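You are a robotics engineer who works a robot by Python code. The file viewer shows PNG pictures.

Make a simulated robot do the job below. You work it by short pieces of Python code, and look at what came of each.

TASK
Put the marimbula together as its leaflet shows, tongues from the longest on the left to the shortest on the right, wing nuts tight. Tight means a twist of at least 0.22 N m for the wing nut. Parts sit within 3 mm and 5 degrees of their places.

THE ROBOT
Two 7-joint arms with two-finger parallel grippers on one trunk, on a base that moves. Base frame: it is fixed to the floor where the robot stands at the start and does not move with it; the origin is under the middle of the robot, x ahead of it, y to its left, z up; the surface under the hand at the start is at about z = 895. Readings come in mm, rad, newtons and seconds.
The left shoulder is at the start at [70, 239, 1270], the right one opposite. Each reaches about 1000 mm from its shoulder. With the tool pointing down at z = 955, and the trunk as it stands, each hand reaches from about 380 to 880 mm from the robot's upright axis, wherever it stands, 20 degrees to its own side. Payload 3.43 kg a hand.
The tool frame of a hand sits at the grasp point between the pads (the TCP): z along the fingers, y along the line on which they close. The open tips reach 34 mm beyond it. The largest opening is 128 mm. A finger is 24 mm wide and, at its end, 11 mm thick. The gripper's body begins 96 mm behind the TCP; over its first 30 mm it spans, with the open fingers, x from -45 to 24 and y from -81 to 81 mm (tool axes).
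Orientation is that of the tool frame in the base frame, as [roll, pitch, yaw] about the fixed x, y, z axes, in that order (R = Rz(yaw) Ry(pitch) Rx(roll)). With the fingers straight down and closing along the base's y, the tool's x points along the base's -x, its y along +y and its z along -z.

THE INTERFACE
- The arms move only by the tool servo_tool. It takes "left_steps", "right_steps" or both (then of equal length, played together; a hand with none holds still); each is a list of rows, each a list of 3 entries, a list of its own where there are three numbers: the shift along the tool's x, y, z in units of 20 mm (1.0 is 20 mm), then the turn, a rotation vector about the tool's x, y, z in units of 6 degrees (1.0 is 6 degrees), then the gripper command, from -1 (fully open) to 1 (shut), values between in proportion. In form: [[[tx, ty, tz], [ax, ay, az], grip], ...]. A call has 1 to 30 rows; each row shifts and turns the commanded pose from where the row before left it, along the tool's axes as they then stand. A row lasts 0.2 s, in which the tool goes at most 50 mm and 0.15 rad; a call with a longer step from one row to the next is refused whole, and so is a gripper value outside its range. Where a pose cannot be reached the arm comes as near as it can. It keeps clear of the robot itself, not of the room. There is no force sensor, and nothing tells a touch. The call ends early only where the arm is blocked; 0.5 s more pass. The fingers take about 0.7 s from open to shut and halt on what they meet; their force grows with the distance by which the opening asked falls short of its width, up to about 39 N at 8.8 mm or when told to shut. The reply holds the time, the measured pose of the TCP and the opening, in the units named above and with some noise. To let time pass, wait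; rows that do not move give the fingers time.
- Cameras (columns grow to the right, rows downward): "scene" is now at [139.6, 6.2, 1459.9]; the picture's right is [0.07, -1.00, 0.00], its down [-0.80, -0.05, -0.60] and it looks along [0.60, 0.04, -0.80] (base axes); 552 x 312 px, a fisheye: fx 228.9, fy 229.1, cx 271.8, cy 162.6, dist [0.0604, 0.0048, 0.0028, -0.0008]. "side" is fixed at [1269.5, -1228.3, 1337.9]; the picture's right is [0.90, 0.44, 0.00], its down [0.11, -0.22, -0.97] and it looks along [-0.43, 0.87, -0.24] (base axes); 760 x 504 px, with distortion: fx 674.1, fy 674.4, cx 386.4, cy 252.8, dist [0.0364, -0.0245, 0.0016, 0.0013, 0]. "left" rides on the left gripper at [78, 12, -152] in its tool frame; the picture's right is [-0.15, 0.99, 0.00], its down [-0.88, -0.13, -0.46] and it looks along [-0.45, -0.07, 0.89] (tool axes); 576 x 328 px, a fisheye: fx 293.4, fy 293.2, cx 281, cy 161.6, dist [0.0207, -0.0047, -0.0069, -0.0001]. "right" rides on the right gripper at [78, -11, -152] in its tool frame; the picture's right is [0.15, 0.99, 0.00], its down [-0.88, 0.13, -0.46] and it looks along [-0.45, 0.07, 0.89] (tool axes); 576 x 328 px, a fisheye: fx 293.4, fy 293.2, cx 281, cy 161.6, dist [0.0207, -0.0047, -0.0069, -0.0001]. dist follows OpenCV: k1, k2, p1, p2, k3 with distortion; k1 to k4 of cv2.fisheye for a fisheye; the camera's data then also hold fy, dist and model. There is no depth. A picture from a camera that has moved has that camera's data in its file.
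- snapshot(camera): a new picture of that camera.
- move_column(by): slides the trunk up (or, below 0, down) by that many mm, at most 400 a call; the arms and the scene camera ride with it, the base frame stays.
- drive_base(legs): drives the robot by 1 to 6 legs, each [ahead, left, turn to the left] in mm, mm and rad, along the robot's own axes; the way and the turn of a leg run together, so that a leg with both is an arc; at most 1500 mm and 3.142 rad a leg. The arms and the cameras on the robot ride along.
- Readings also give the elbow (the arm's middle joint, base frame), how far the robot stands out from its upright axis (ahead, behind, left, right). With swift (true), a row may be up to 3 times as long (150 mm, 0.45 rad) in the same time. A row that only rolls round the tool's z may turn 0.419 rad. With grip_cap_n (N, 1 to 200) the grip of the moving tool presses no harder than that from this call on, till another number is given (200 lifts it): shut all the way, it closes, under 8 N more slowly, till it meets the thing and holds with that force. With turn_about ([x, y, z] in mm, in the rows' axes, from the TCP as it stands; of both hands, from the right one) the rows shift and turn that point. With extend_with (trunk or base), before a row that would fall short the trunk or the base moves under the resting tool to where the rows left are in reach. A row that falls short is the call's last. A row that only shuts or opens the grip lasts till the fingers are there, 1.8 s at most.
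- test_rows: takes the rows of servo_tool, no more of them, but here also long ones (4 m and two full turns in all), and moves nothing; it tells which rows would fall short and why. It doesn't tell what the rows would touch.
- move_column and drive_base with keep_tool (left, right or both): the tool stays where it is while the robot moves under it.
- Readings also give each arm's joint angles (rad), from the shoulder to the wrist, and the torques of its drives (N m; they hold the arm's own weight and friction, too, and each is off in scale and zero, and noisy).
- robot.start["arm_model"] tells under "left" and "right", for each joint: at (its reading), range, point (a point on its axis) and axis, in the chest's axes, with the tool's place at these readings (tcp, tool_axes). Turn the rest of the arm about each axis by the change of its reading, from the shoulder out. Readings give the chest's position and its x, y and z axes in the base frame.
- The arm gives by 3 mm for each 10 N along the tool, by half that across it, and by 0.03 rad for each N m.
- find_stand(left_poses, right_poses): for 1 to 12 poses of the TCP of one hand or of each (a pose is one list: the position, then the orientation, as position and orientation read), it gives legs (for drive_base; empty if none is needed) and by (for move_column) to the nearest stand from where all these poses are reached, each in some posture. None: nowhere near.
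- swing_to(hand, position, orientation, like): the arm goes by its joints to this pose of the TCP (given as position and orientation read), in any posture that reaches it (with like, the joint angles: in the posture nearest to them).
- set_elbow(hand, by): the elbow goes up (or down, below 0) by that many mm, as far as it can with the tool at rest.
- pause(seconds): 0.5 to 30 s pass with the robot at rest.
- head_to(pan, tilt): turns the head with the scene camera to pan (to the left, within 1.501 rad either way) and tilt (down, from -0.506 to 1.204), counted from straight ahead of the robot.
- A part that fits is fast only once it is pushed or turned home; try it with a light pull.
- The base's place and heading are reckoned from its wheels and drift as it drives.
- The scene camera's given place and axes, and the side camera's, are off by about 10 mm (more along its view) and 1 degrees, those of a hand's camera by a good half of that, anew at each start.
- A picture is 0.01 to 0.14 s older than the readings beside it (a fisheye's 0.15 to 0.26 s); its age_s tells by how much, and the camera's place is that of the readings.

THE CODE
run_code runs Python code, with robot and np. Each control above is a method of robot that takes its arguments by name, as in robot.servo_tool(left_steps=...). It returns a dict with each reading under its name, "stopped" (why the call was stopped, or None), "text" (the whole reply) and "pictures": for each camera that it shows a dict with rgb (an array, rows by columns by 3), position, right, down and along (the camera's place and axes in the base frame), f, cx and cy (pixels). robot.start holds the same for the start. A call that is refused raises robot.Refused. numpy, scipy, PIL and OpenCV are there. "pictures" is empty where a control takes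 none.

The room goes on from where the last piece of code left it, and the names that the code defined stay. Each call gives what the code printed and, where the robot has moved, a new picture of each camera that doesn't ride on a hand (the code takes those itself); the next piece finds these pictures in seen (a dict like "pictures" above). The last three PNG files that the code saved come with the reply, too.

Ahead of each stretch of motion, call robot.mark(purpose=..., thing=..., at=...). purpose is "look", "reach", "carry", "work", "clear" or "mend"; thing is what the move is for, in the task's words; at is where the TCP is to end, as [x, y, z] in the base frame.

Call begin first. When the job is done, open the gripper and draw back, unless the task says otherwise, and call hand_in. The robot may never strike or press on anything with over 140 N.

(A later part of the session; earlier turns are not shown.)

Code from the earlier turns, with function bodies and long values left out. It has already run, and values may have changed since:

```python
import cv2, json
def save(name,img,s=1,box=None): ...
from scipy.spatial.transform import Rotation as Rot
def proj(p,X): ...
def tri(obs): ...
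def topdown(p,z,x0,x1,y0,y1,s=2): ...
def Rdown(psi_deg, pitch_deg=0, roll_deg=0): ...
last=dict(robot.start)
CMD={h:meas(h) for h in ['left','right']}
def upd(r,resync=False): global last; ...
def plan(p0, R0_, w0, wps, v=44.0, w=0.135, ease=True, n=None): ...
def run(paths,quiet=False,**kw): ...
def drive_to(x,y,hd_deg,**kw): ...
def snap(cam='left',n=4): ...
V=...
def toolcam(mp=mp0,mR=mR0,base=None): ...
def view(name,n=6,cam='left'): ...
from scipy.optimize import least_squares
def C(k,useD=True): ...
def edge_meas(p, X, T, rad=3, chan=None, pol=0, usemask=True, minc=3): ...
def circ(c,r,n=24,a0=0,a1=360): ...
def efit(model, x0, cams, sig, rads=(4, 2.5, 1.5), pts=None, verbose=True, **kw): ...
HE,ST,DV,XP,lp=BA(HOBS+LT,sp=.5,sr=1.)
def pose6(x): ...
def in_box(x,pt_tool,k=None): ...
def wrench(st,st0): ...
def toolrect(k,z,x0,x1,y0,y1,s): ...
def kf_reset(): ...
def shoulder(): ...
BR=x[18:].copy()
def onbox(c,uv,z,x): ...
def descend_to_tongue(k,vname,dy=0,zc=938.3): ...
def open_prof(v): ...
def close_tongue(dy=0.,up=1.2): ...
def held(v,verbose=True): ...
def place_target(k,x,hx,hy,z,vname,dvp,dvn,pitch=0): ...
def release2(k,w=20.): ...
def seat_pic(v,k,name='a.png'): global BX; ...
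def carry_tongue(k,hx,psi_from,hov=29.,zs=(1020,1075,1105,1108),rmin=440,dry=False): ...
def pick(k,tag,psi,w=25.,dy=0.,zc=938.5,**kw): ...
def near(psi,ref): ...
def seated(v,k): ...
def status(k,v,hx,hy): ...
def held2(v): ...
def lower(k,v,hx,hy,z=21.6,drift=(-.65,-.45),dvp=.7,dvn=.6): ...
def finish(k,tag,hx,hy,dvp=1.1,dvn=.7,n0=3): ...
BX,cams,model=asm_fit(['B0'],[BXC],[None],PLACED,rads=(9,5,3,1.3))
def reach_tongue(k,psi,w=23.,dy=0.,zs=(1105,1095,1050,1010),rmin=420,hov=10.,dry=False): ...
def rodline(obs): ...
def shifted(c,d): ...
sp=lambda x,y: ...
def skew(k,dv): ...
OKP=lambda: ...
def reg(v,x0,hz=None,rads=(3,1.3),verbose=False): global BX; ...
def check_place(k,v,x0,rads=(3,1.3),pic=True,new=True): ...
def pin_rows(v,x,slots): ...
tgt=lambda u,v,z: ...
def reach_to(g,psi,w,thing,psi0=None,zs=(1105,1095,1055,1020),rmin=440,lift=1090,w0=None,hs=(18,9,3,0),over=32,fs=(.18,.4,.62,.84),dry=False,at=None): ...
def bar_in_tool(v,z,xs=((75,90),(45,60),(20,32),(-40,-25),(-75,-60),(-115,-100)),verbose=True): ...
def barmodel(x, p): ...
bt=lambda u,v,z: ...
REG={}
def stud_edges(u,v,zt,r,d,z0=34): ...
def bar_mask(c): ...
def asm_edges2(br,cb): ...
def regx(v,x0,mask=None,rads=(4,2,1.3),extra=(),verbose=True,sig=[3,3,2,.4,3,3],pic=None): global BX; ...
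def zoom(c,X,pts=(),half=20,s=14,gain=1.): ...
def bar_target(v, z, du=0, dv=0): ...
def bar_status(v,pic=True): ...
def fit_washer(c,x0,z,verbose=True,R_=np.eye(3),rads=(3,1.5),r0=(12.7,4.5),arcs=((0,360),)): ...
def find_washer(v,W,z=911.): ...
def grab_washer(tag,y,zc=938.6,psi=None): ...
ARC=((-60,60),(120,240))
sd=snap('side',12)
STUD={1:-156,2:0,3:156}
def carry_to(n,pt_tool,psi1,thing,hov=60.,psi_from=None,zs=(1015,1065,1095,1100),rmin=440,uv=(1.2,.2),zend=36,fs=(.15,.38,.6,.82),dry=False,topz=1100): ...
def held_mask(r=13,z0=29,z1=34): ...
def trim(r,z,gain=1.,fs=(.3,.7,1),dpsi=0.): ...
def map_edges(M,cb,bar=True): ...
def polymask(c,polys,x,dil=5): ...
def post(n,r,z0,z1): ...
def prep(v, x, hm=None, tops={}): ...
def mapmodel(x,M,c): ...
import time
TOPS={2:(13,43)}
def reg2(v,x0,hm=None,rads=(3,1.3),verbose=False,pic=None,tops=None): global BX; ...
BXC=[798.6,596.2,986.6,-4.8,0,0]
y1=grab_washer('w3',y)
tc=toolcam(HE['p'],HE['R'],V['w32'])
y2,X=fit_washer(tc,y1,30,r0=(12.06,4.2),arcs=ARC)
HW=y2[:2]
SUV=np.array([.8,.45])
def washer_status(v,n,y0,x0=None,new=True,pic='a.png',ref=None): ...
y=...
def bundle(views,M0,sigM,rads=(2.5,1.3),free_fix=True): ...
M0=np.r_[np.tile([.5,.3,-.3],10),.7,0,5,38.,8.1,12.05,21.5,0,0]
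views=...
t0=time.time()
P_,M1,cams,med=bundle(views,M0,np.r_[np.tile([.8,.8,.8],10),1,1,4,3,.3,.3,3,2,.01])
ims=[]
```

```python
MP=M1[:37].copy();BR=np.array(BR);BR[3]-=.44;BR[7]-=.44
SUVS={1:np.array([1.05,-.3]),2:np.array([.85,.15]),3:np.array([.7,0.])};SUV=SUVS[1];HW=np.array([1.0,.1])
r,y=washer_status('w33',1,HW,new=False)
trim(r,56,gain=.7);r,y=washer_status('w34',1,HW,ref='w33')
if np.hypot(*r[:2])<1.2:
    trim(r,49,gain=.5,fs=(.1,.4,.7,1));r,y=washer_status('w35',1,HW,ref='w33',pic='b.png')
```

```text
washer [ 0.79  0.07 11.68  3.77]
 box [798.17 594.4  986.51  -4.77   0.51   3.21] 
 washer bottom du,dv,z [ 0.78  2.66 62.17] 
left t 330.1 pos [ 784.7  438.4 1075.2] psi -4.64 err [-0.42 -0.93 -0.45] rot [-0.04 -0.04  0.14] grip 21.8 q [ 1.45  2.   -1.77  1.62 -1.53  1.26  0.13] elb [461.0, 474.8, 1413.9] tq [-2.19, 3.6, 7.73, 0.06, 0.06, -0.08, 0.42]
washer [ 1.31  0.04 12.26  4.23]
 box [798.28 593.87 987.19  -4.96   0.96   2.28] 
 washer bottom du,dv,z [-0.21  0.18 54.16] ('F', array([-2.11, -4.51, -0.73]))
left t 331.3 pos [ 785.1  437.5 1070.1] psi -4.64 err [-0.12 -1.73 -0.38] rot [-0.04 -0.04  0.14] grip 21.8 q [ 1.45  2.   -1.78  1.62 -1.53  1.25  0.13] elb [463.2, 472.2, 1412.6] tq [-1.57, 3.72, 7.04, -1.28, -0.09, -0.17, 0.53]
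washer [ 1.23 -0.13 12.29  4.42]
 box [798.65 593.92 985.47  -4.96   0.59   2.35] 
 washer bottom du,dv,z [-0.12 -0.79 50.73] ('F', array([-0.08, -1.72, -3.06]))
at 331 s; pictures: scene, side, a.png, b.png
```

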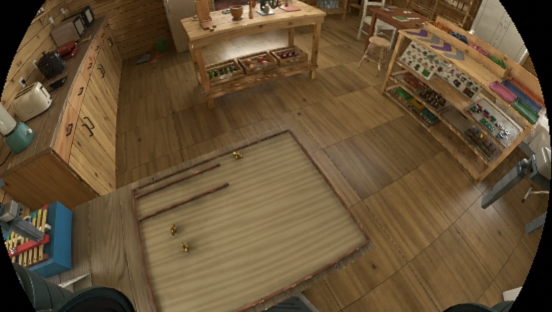

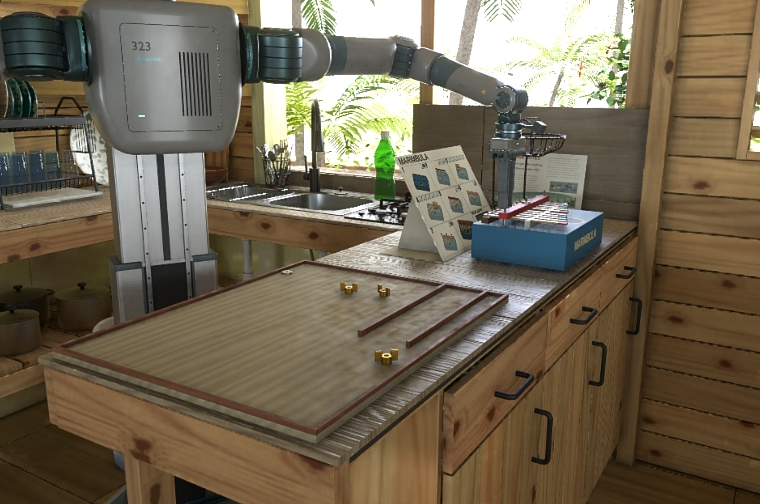

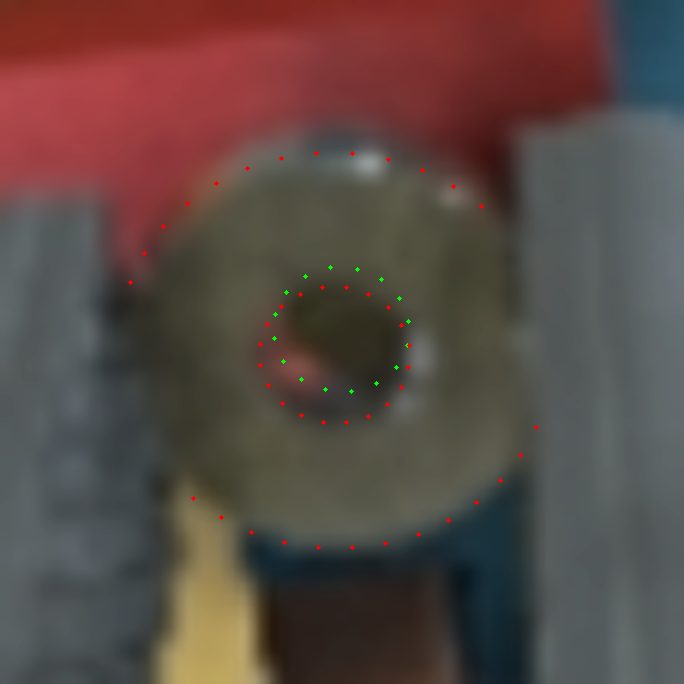

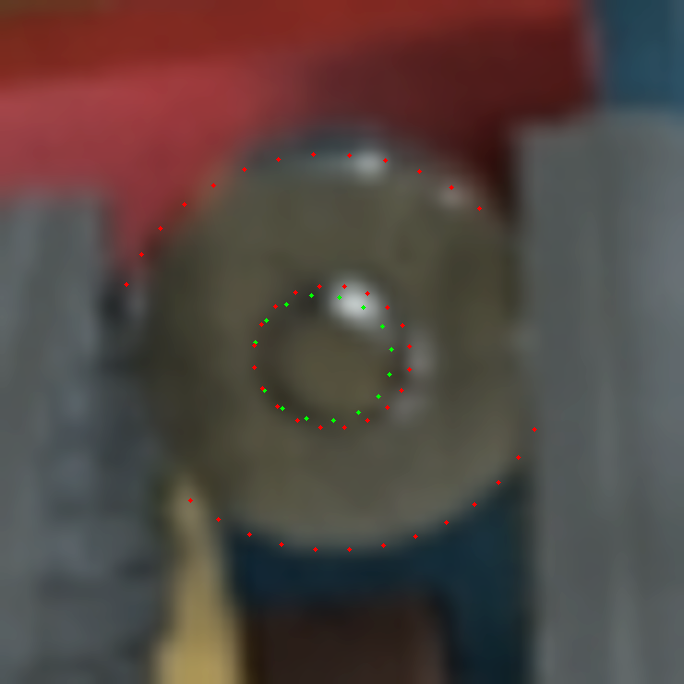

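```python
trim(r*[1,.3,1],36.6,gain=.6,fs=(.25,.6,.85,1));r,y=washer_status('w36',1,HW,ref='w33')
p,R=CMD['left'];robot.mark(purpose='clear',thing='washer',at=[float(a) for a in p+[0,0,45]])
q=p.copy();q[2]=1100
run({'left':[(p+[0,0,.5],R,32),(p+[0,0,2],R,32)]+plan(p+[0,0,2],R,32,[(q,R,32)],v=25)});view('w37');save('b.png',V['w37']['rgb'],2);TOPS[1]=(13,43)
def pose_list(p,psi): return [[float(a) for a in p],[float(a) for a in Rot.from_matrix(Rdown(psi)).as_euler('xyz')]]
for psi in(-4.5,-94.5):
    try:
        fs=robot.find_stand(left_poses=[pose_list([382,38,940],psi),pose_list([811,751,1060],-4.8)]);print(fs['text'])
    except Exception as e:
        fs=robot.find_stand(left_poses=[sum(pose_list([382,38,940],psi),[]),sum(pose_list([811,751,1060],-4.8),[])]);print(fs['text'])
save('c.png',np.hstack([topdown(C(v),910.5,330,450,-30,110,5) for v in['w37','br0']]))
```

```text
left t 332.3 pos [ 785.5  438.3 1061.4] psi -4.64 err [ 0.2  -1.06  5.04] rot [ 0.03 -0.1   0.14] grip 21.8 q [ 1.44  1.99 -1.81  1.61 -1.53  1.21  0.13] elb [470.0, 472.6, 1413.8] tq [-2.75, 4.0, 4.79, -0.38, 0.38, 0.24, 0.48]
washer [ 1.34  0.27 12.31  4.22]
 box [798.67 594.84 989.07  -4.97   2.05   0.17] 
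 washer bottom du,dv,z [ 0.45 -0.79 38.65] ('F', array([-2.83, -2.97, -7.59]))
left t 334.2 pos [ 784.4  439.6 1097.8] psi -4.64 err [-0.9   0.24 -2.2 ] rot [ 0.08 -0.11  0.14] grip 32.0 q [ 1.44  2.02 -1.7   1.64 -1.53  1.32  0.13] elb [456.6, 473.0, 1416.5] tq [-2.09, 5.51, 7.54, -1.51, 0.12, -0.04, 0.26]
legs: [[-150.0, 225.0, 0.0]]
by: 0.0
legs: [[-150.0, 225.0, 0.0]]
by: 0.0
at 334 s; pictures: scene, side, a.png, b.png, c.png
```

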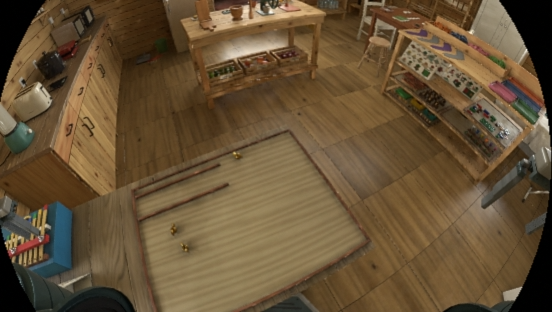

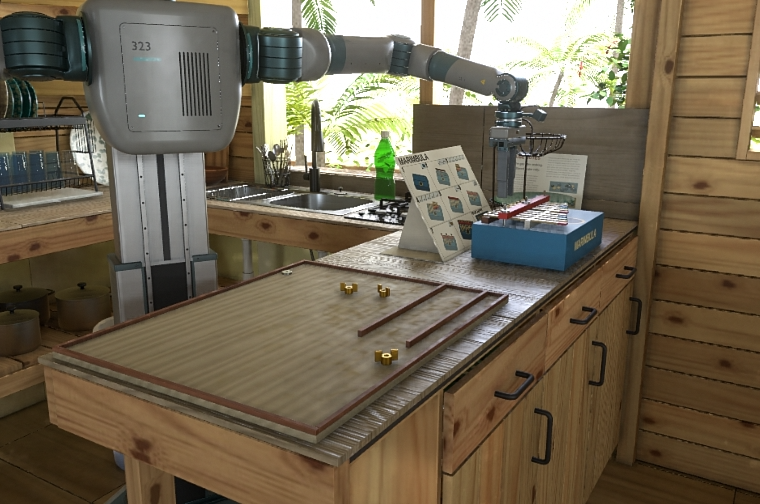

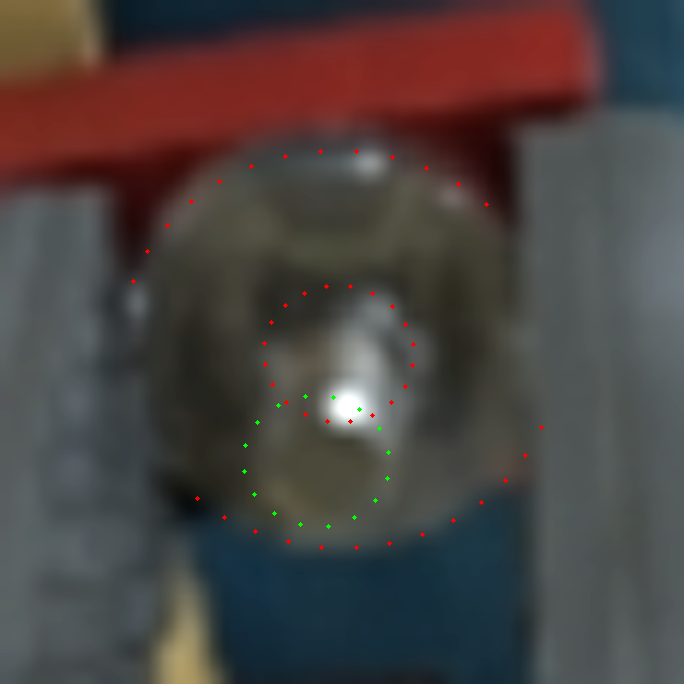

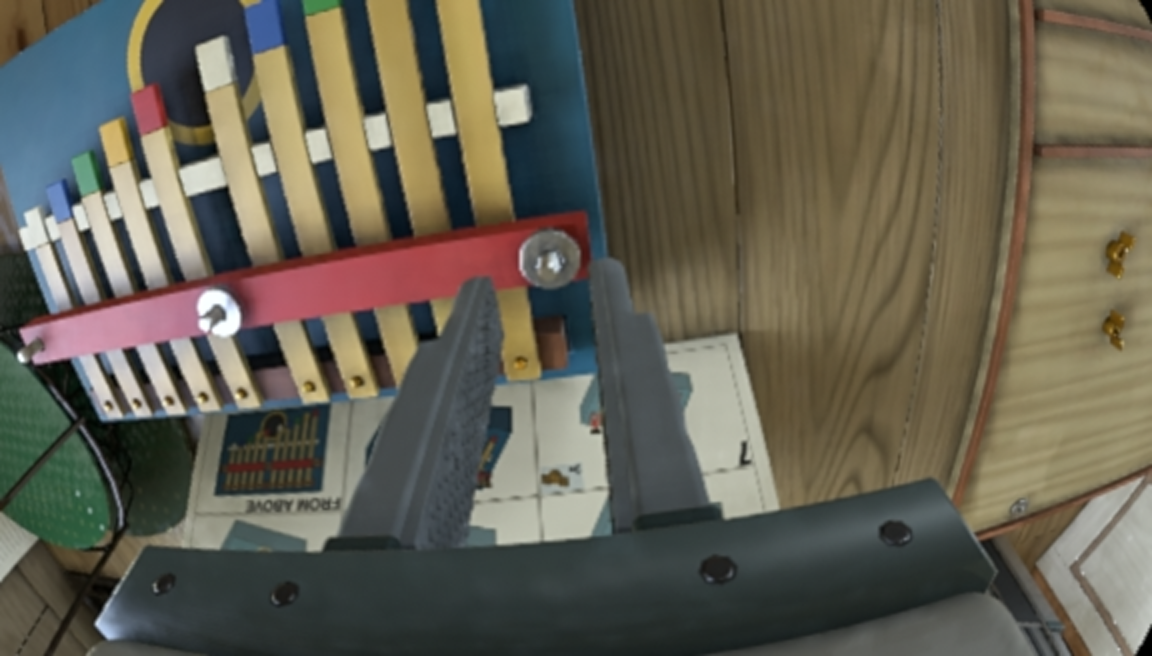

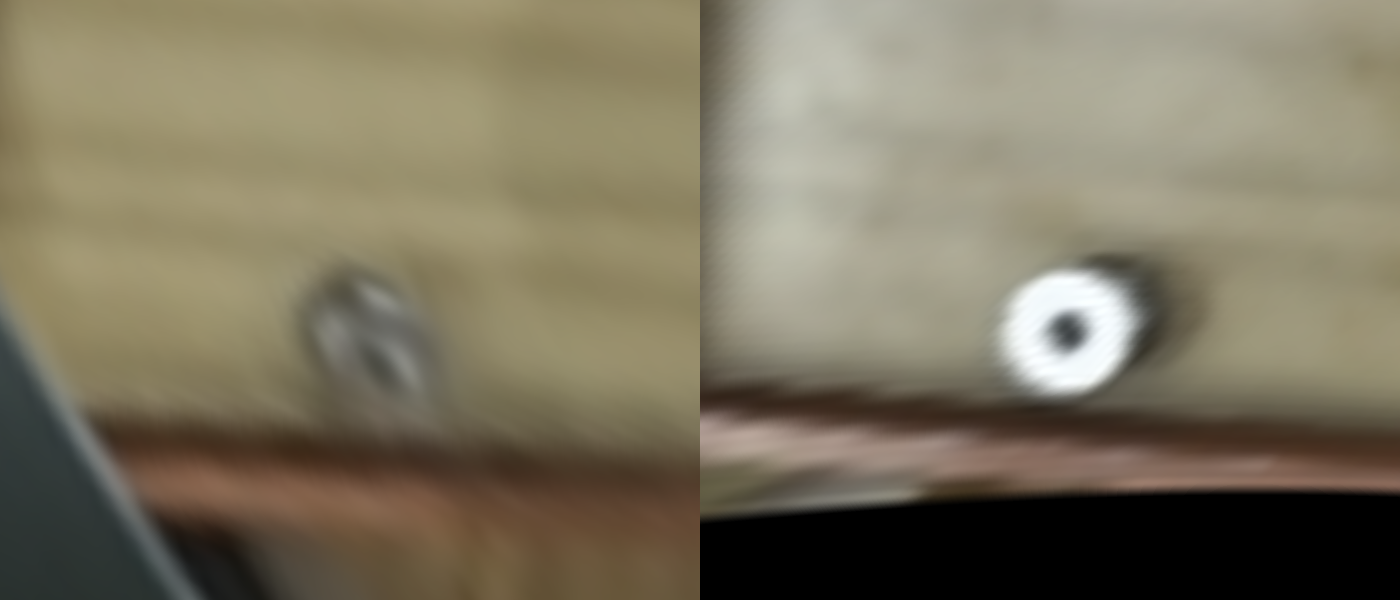

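```python
W1=np.array([383.,36.5])
robot.mark(purpose='reach',thing='washer',at=[*W1,940.])
r=drive_to(152,165,-34.25,keep_tool='left')
STAND=5;ST[5]=np.zeros(3);kf_reset()
view('E0');reg2('E0',[798.3,594.5,987,-4.9],rads=(9,5,3,1.3),verbose=True,pic='a.png');print(shoulder())
reach_to([*W1,956],-4.5,34,'washer',zs=(1090,1070,1040,1010),rmin=330,at=[*W1,940],dry=True)
```

```text
time_s: 340.1
left_position: [780.9, 442.7, 1099.6]
left_orientation: [-3.138, -0.001, -0.071]
left_grip_width: 32.0
left_joint angles: [1.433, 1.702, -1.642, 2.066, -1.66, 1.381, 0.892]
left_joint torques: [6.25, 4.0, 6.93, -0.13, 0.02, -0.12, 0.41]
left_elbow: [563.5, 695.5, 1401.6]
right_position: [122.0, -403.6, 1262.0]
right_orientation: [-3.14, -0.003, 2.017]
right_grip_width: 128.1
right_joint angles: [1.719, 1.768, -1.346, 2.409, -1.307, 1.84, -1.936]
right_joint torques: [5.85, -2.68, 6.75, -4.85, 0.09, -0.4, -0.32]
right_elbow: [-202.6, -398.6, 1401.3]
trunk travel left (down, up): [-882.0, 58.0]
robot x, y, heading: [154.6, 165.6, -0.593]
stands out: [463.0, 299.0, 737.0, 741.0]
chest position: [154.7, 164.3, 1401.4]
chest axes: [[0.8317, -0.5552, -0.0011], [0.5552, 0.8317, -0.0002], [0.001, -0.0005, 1.0]]
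head pan, tilt: [0.066, 0.92]
fit [796.77 595.46 987.92  -4.96   0.2    3.34] 
 sd [0.04 0.09 0.13 0.02 0.68 0.9 ] med [(465, 0.22)]
fit [796.73 595.52 987.65  -4.98   0.88   2.68] 
 sd [0.04 0.09 0.12 0.02 0.64 0.83] med [(416, 0.16)]
[ 341.01  327.04 1401.28]
18 every row is in reach
[array([ 712.,  340., 1090.]), array([ 657.,  232., 1070.]), array([ 593.,  114., 1040.]), array([ 477.,   26., 1010.]), array([383.,  36., 988.]), array([383.,  36., 976.])]
at 340 s; pictures: scene, side, a.png
```

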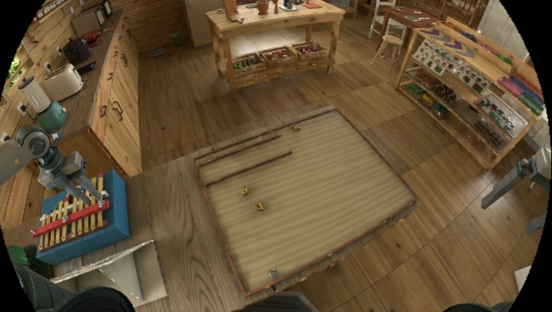

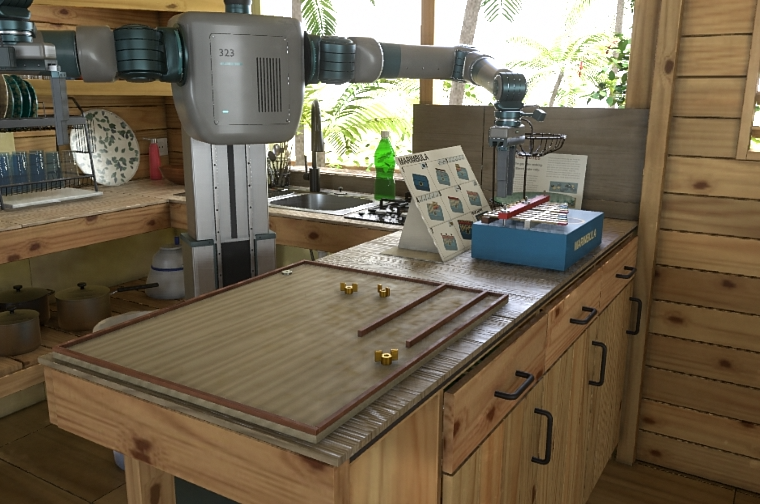

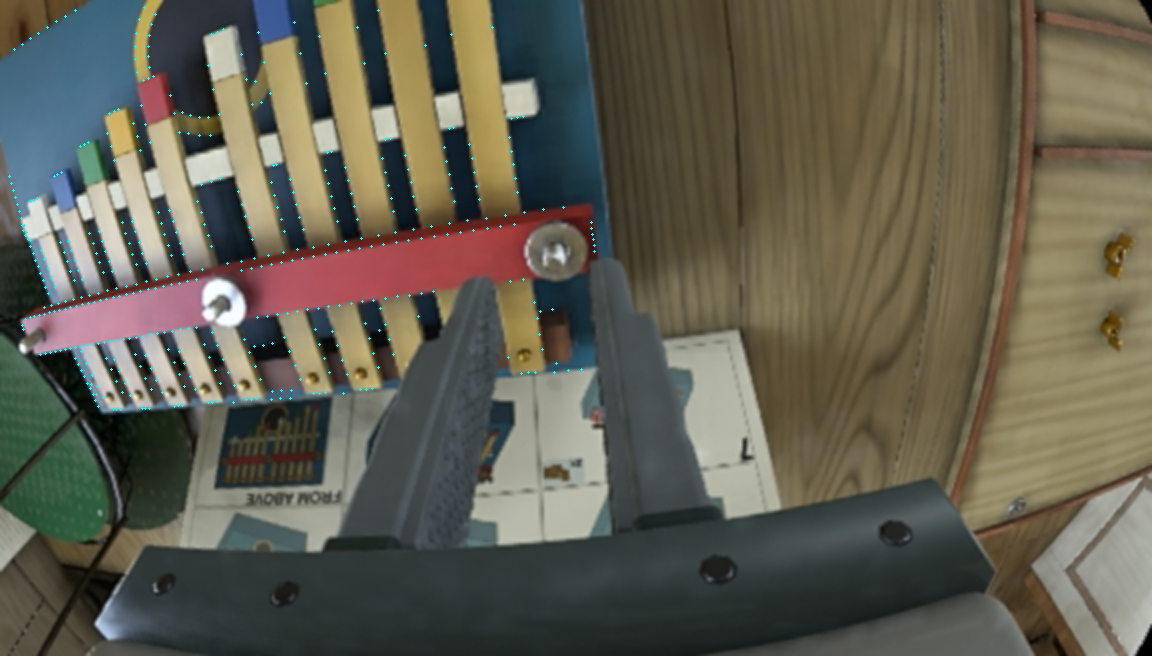

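```python
BXC=[797.,595.3,987.3,-4.9,0,0]
if reach_to([W1[0]+2,W1[1],957],-4.5,34,'washer',zs=(1092,1072,1042,1012),rmin=330,at=[*W1,940]):
    view('w10');save('b.png',V['w10']['rgb'],2);y,z1=find_washer('w10',W1,910.8);save('a.png',z1);save('c.png',toolrect('w10',last['left_position'][2]-914,-45,30,-45,45,8))
```

```text
17 every row is in reach
left t 344.9 pos [383.9  37.9 955.6] psi -4.47 err [-1.1  1.4 -1.4] rot [-0.1  -0.16  0.03] grip 34.0 q [ 1.03  0.26 -1.86  2.38 -2.24  1.68  2.68] elb [684.2, 191.7, 1181.0] tq [17.71, -0.74, 4.15, 2.78, -0.02, 0.03, 0.38]
washer [380.55  39.6   12.39   3.84]
blob [381.22  39.52 910.8 ]
at 345 s; pictures: scene, side, b.png, a.png, c.png
```

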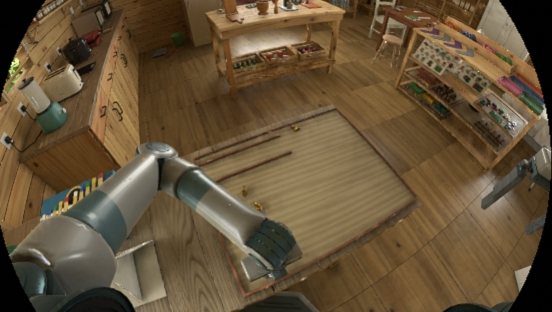

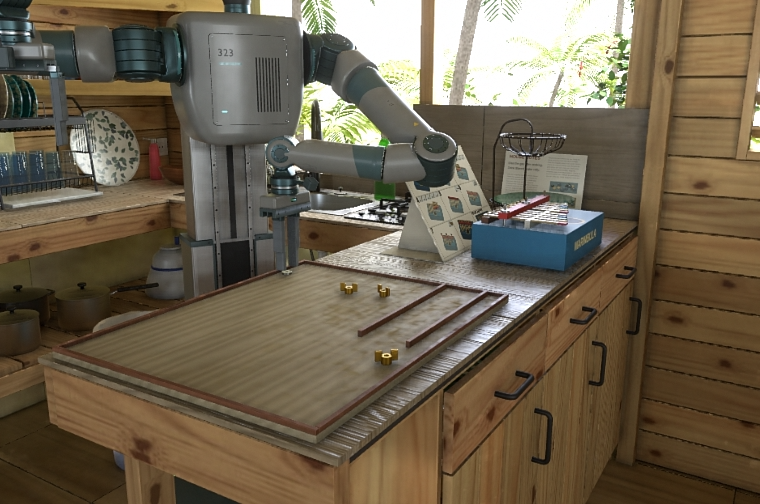

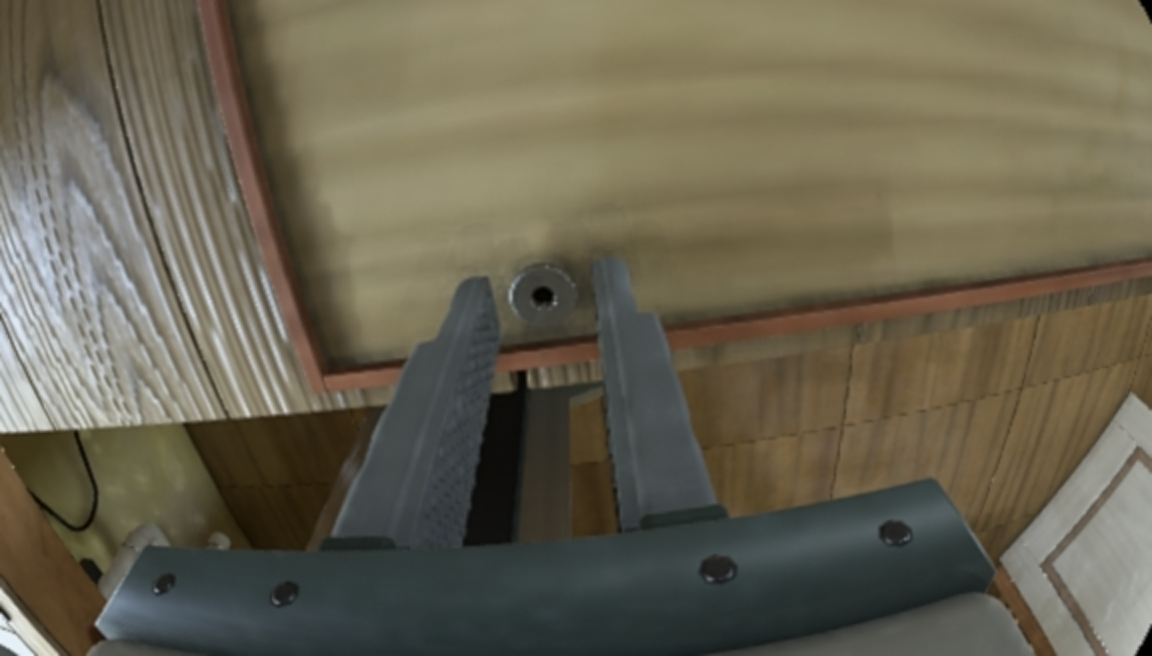

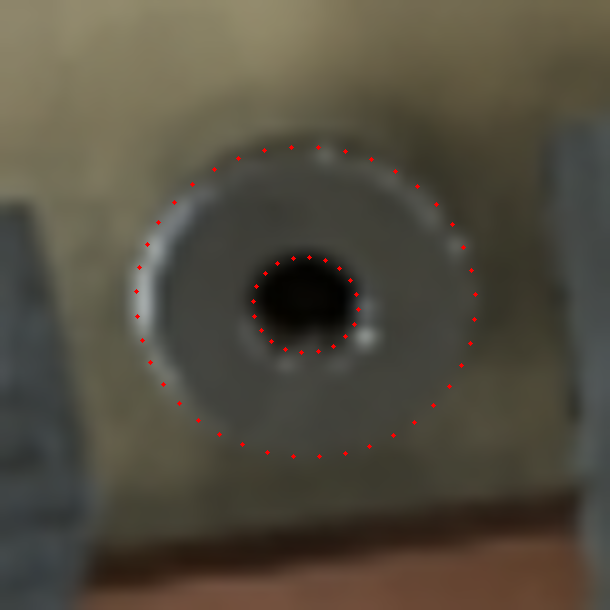

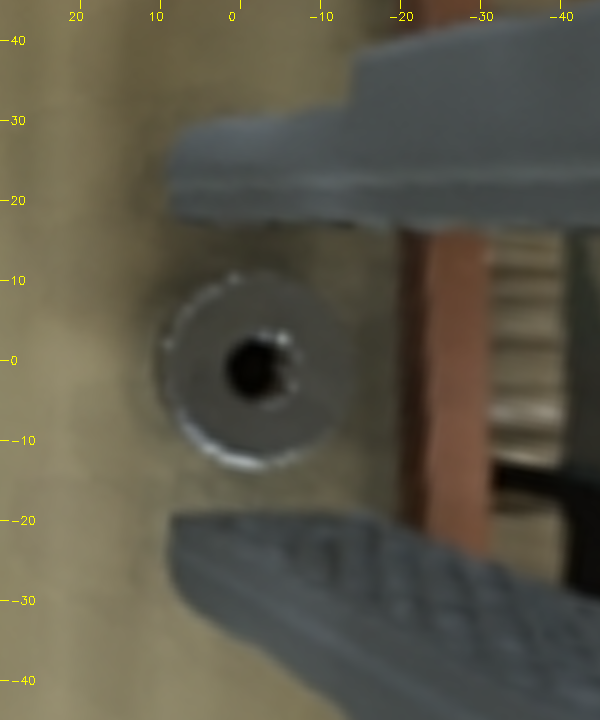

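```python
y1=grab_washer('w1',y+[.7,0,0,0])
close_tongue(0,up=1.2);view('w12');tc=toolcam(HE['p'],HE['R'],V['w12'])
y2,X=fit_washer(tc,y1,30,r0=(12.06,4.2),arcs=ARC);save('a.png',zoom(tc,[0,0,30],[(X,(255,0,0))],half=30,s=10,gain=1.5));print(wrench(last,V['w10']['state']));HW=y2[:2]
```

```text
[ -2.65   1.7  -17.61]
left t 346.0 pos [381.8  39.5 941.7] psi -4.47 err [-0.02  0.54  3.1 ] rot [-0.08 -0.06  0.09] grip 34.0 q [ 1.01  0.26 -1.88  2.36 -2.28  1.66  2.67] elb [681.9, 198.9, 1167.2] tq [16.82, 0.35, 4.24, 3.89, 0.04, -0.19, 0.3]
washer [ 0.13  0.13 12.12  3.86]
[-0.41  2.01  1.41 -0.49  0.14 -0.08]
left t 346.6 pos [381.9  39.4 941.6] psi -4.47 err [0.08 0.44 1.8 ] rot [ 0.04 -0.07  0.09] grip 22.6 q [ 1.01  0.26 -1.88  2.36 -2.27  1.66  2.66] elb [679.3, 200.5, 1168.9] tq [16.31, -0.37, 4.28, 3.96, 0.01, -0.06, 0.47]
washer [-0.14  0.47 12.71  3.59]
[-1.61  2.15  1.82 -0.49 -0.25  0.09]
at 347 s; pictures: scene, side, a.png
```

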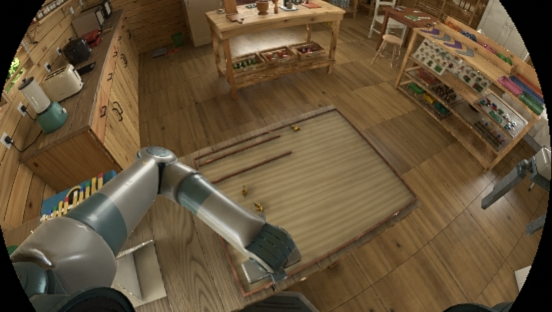

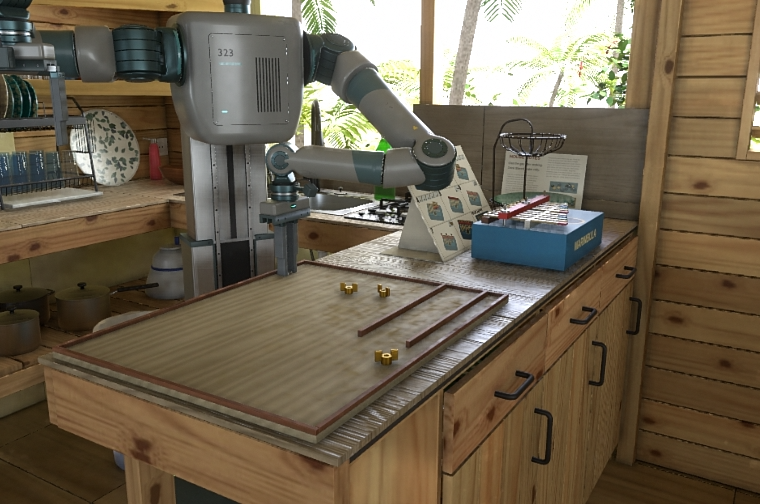

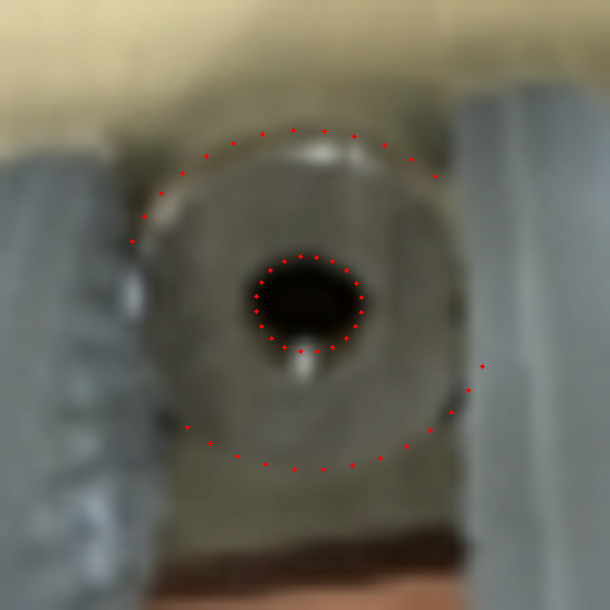

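```python
HW=np.array([-.7,.1])
robot.mark(purpose='look',thing='marimbula and the fruit stand beside it',at=[float(a) for a in CMD['left'][0]])
upd(robot.head_to(pan=1.2,tilt=.62));sc=snap('scene',12);V['scH']=sc;save('a.png',sc['rgb'],2)
q=np.round(proj(sc,[740,880,1100])[0]).astype(int);print(q,sc['position'])
save('b.png',cv2.resize(sc['rgb'][q[1]-55:q[1]+75,q[0]-60:q[0]+120],None,fx=8,fy=8,interpolation=cv2.INTER_CUBIC))
```

```text
[200 157] [ 277.8  190.3 1620.8]
at 348 s; pictures: scene, side, a.png, b.png
```

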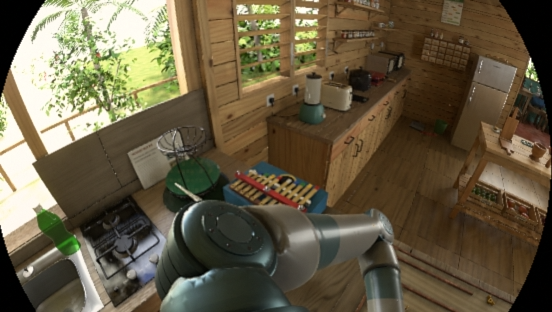

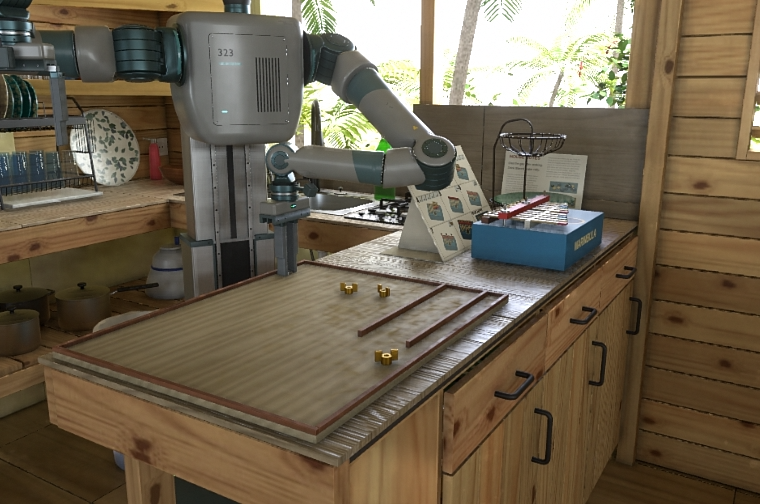

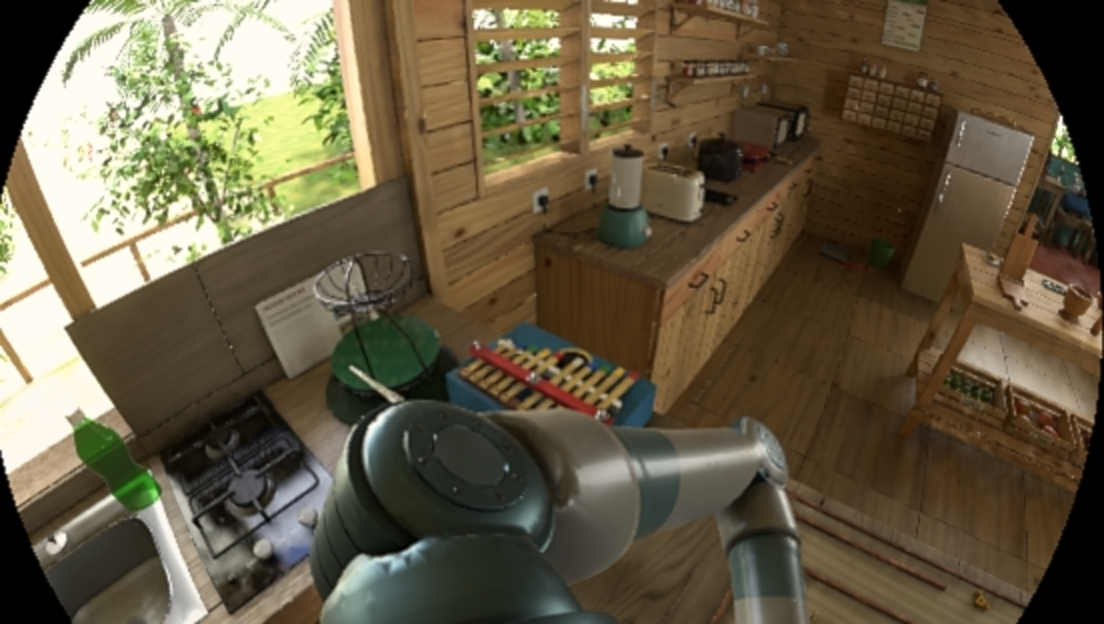

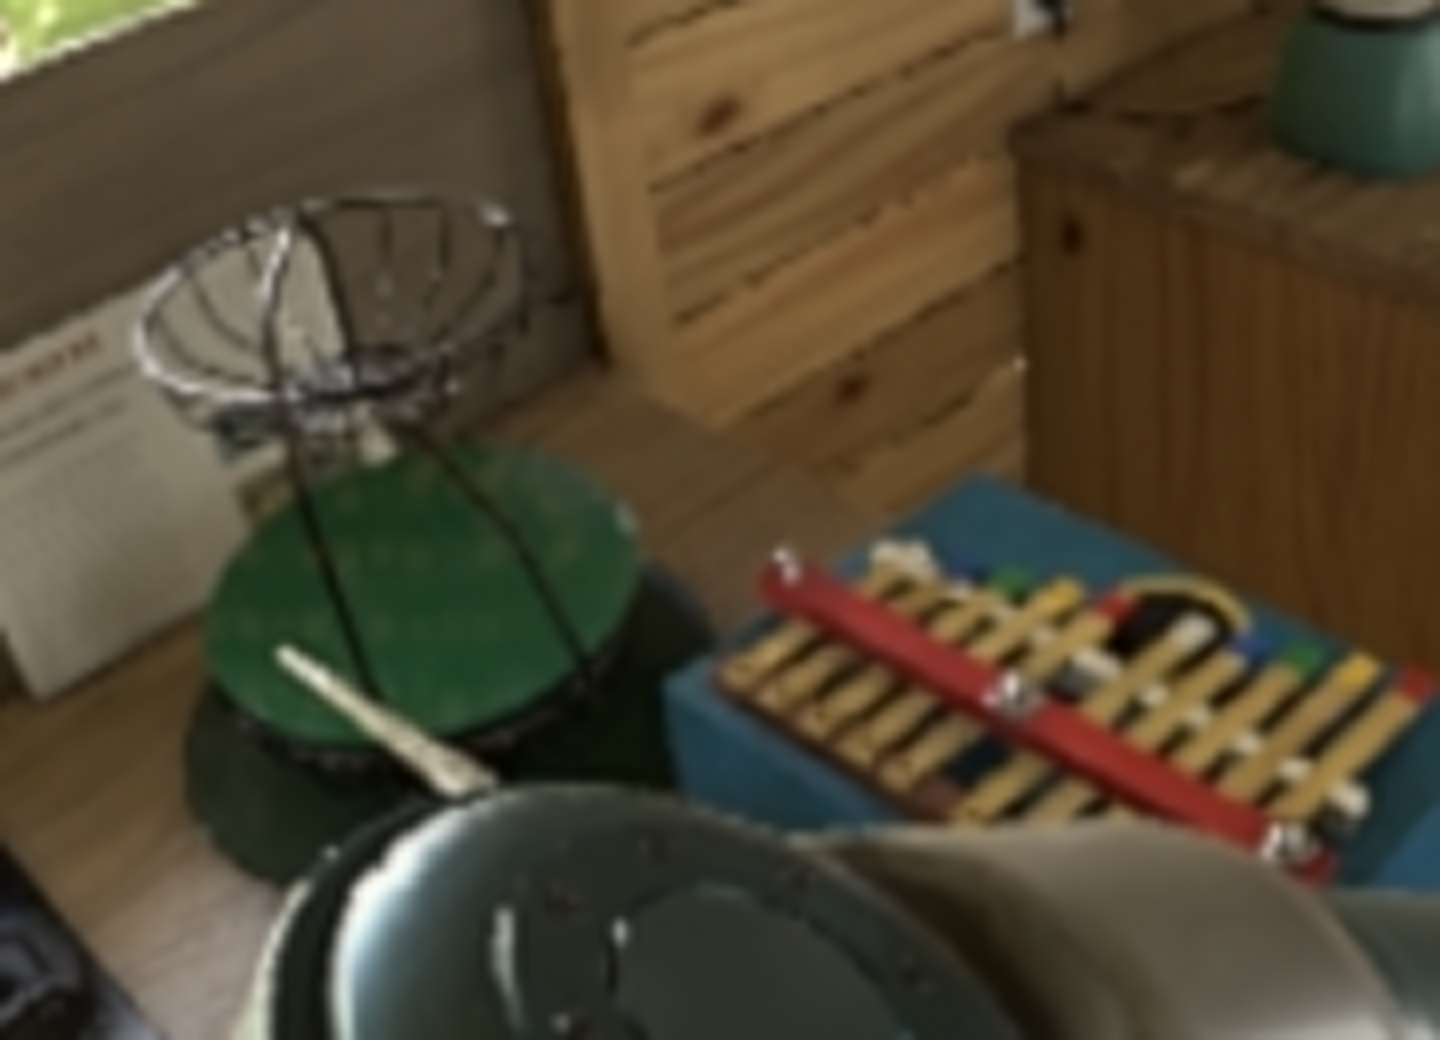

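```python
o,Rb=pose6(BXC);B=lambda u,v,z:o+Rb@np.array([u,v,z])
scp=lambda x,y:np.array([q[0]-60+(x+.5)/8-.5,q[1]-55+(y+.5)/8-.5])
ref=[(B(-79,180,0),(666,680)),(B(170.4,180,0),(983,472)),(B(1,156,54.3),(781,557)),(B(1,0,54.3),(1012,683)),(B(1,-156,54.3),(1287,838))]
d=np.array([scp(*b)-proj(sc,a)[0] for a,b in ref]);print(d);d=d[[0,1,2]].mean(0)
rim_sc=[(140,335),(165,285),(225,243),(300,210),(400,198),(490,208),(525,250),(510,300),(450,350),(370,385),(280,402),(200,395),(152,370)]
rim_sd=[(252,177),(300,170),(416,168),(520,172),(582,184),(520,189),(416,188),(310,184)]
def f(x):
    P_=circ(x[:3],x[3],720)[0];a=proj(sc,P_);b=proj(sd,P_)
    return np.r_[[np.linalg.norm(a-(scp(*r_)-d),axis=1).min() for r_ in rim_sc],[np.linalg.norm(b-sp(*r_),axis=1).min() for r_ in rim_sd]]
fx=least_squares(f,[720,945,1180,104]);print(fx.x,np.abs(fx.fun).max());S3=B(1,156,0);print('stud3',S3,'gap to rim',np.linalg.norm(fx.x[:2]-S3[:2])-fx.x[3],'dir',np.degrees(np.arctan2(*(fx.x[:2]-S3[:2])[::-1])))
print(tri([(sc,scp(298,208)-d),(sd,sp(360,95))]),tri([(sc,scp(515,530)-d),(sd,sp(378,360))]))
```

```text
[[ 3.48 -0.46]
 [ 3.33 -0.26]
 [ 1.51  1.  ]
 [ 2.61  0.88]
 [ 3.54  1.54]]
[ 711.36  972.94 1177.38  105.92] 0.6735604203664763
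stud3 [811.32 750.64 987.3 ] gap to rim 137.81574442272586 dir 114.2134583590367
(array([ 684.99,  945.48, 1236.88]), [array([-0.2,  1.6]), array([ 1.1, -1.7])]) (array([ 720.95,  860.76, 1069.01]), [array([ 0.2, -1.2]), array([-1.2,  1.3])])
at 348 s; pictures: none, as the robot has not moved
```

```python
SUV=SUVS[3]
if carry_to(3,[*HW,34],-4.8,'washer',hov=61,zs=(1030,1085,1103,1105),rmin=400,zend=38,uv=(.7,-.3),topz=1103):
    r,y=washer_status('w13',3,HW,x0=BXC)
```

```text
26 every row is in reach
left t 355.7 pos [ 810.4  749.  1082.4] psi -4.47 err [-1.3  -1.41  0.1 ] rot [ 0.03 -0.06  0.33] grip 22.6 q [ 1.43  1.9  -1.73  1.38 -1.46  1.29 -0.03] elb [484.5, 733.8, 1412.5] tq [-1.02, 5.91, 7.05, -1.22, -0.04, -0.33, 0.39]
washer [-0.62  0.03 12.16  4.29]
 box [796.31 593.98 986.82  -5.03   3.28   4.6 ] 
 washer bottom du,dv,z [-1.2  -0.22 61.06]
at 356 s; pictures: scene, side, c.png, a.png
```

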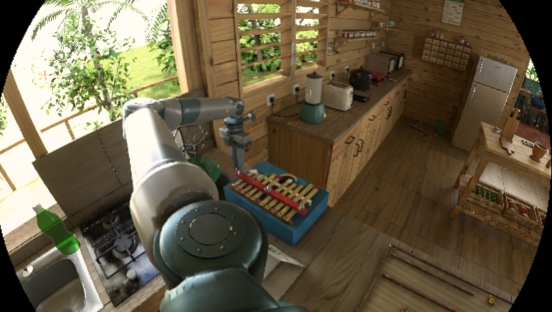

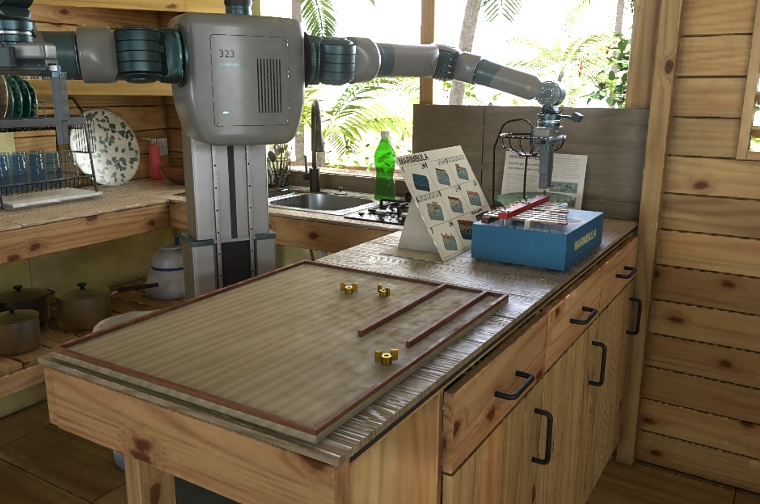

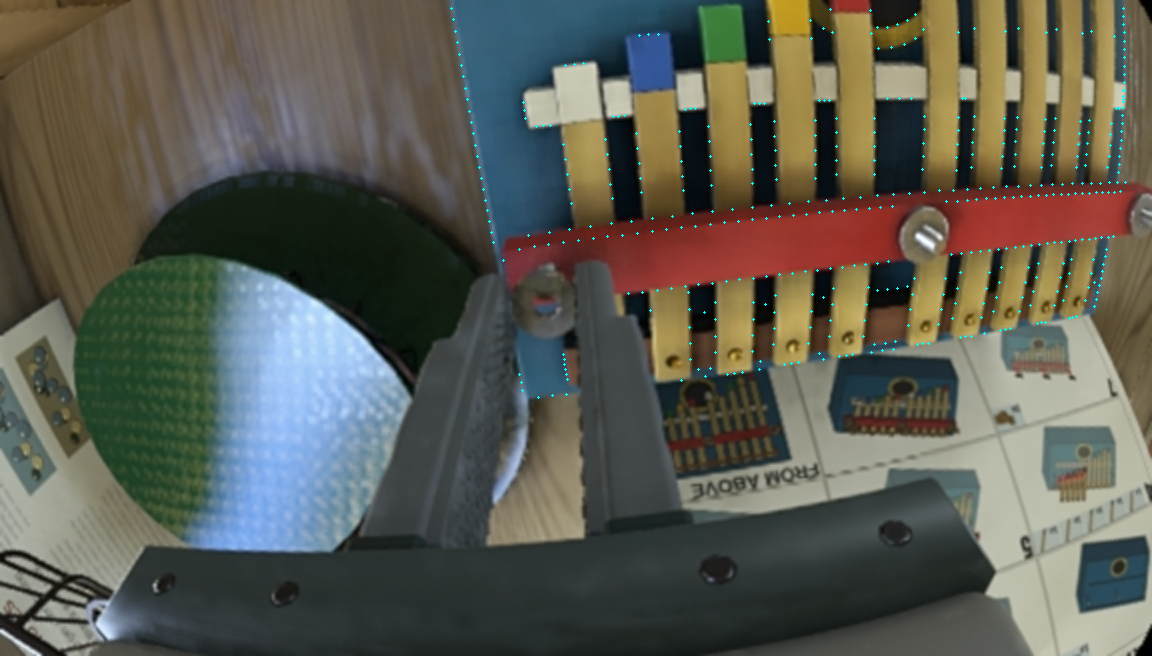

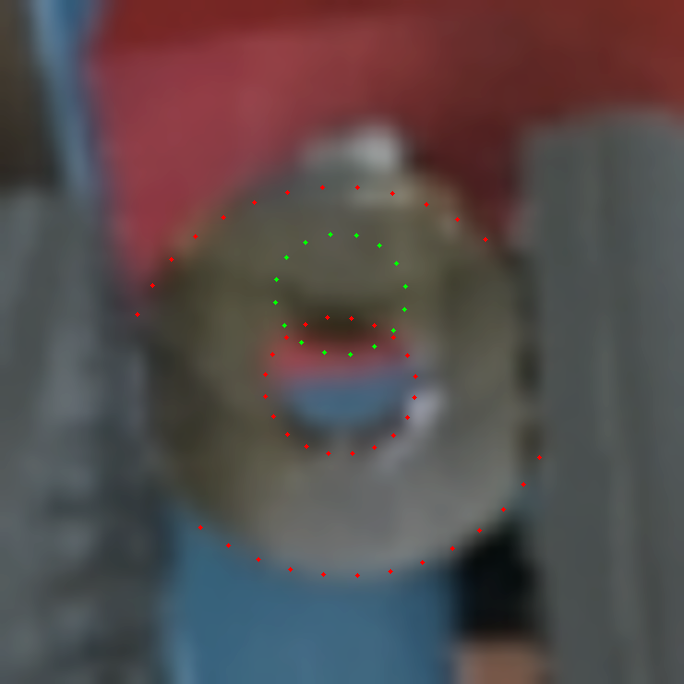

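```python
trim(r,56.5,gain=.75);r,y=washer_status('w14',3,HW,ref='w13')
if np.hypot(*r[:2])<1.25:
    trim(r,49,gain=.5,fs=(.1,.4,.7,1));r,y=washer_status('w15',3,HW,ref='w13',pic='b.png')
    if r[2]<51.8 and abs(y[0]-HW[0])<.6:
        trim(r,37,gain=.4,fs=(.25,.6,.85,1));r,y=washer_status('w16',3,HW,ref='w13',pic='c.png')
```

```text
left t 356.6 pos [ 811.8  751.5 1077.8] psi -4.41 err [ 0.08  1.21 -0.07] rot [0.02 0.01 0.3 ] grip 22.6 q [ 1.43  1.9  -1.75  1.37 -1.46  1.28 -0.04] elb [487.6, 729.1, 1408.0] tq [-0.29, 5.06, 6.96, -1.32, 0.05, -0.13, 0.26]
washer [-0.95  0.03 11.87  4.  ]
 box [796.94 596.5  986.32  -5.     3.86   3.54] 
 washer bottom du,dv,z [-0.3  -0.16 56.88] ('F', array([0.7 , 0.33, 0.26]))
left t 357.7 pos [ 811.5  751.2 1071.4] psi -4.41 err [-0.38  0.85  1.4 ] rot [ 0.01 -0.1   0.3 ] grip 22.6 q [ 1.42  1.89 -1.77  1.36 -1.45  1.25 -0.04] elb [489.9, 728.7, 1407.2] tq [-0.53, 5.5, 6.78, -1.85, 0.07, -0.1, 0.39]
washer [-1.06 -0.14 11.65  4.41]
 box [796.16 595.66 987.11  -4.99   3.34   3.51] 
 washer bottom du,dv,z [ 0.25  0.37 49.77] ('F', array([ 0.78,  1.37, -0.07]))
left t 358.9 pos [ 810.4  750.6 1060.5] psi -4.41 err [-1.36  0.38  3.27] rot [ 0.01 -0.1   0.3 ] grip 22.6 q [ 1.42  1.88 -1.8   1.35 -1.44  1.22 -0.04] elb [490.0, 725.6, 1408.2] tq [-0.54, 4.91, 5.03, -2.49, 0.26, 0.16, 0.28]
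washer [-0.25 -0.31 12.49  4.72]
 box [795.23 595.7  988.51  -4.97   2.95   3.81] 
 washer bottom du,dv,z [ 0.21 -0.34 37.53] ('F', array([ 1.6 ,  3.59, -4.42]))
at 359 s; pictures: scene, side, a.png, b.png, c.png
```

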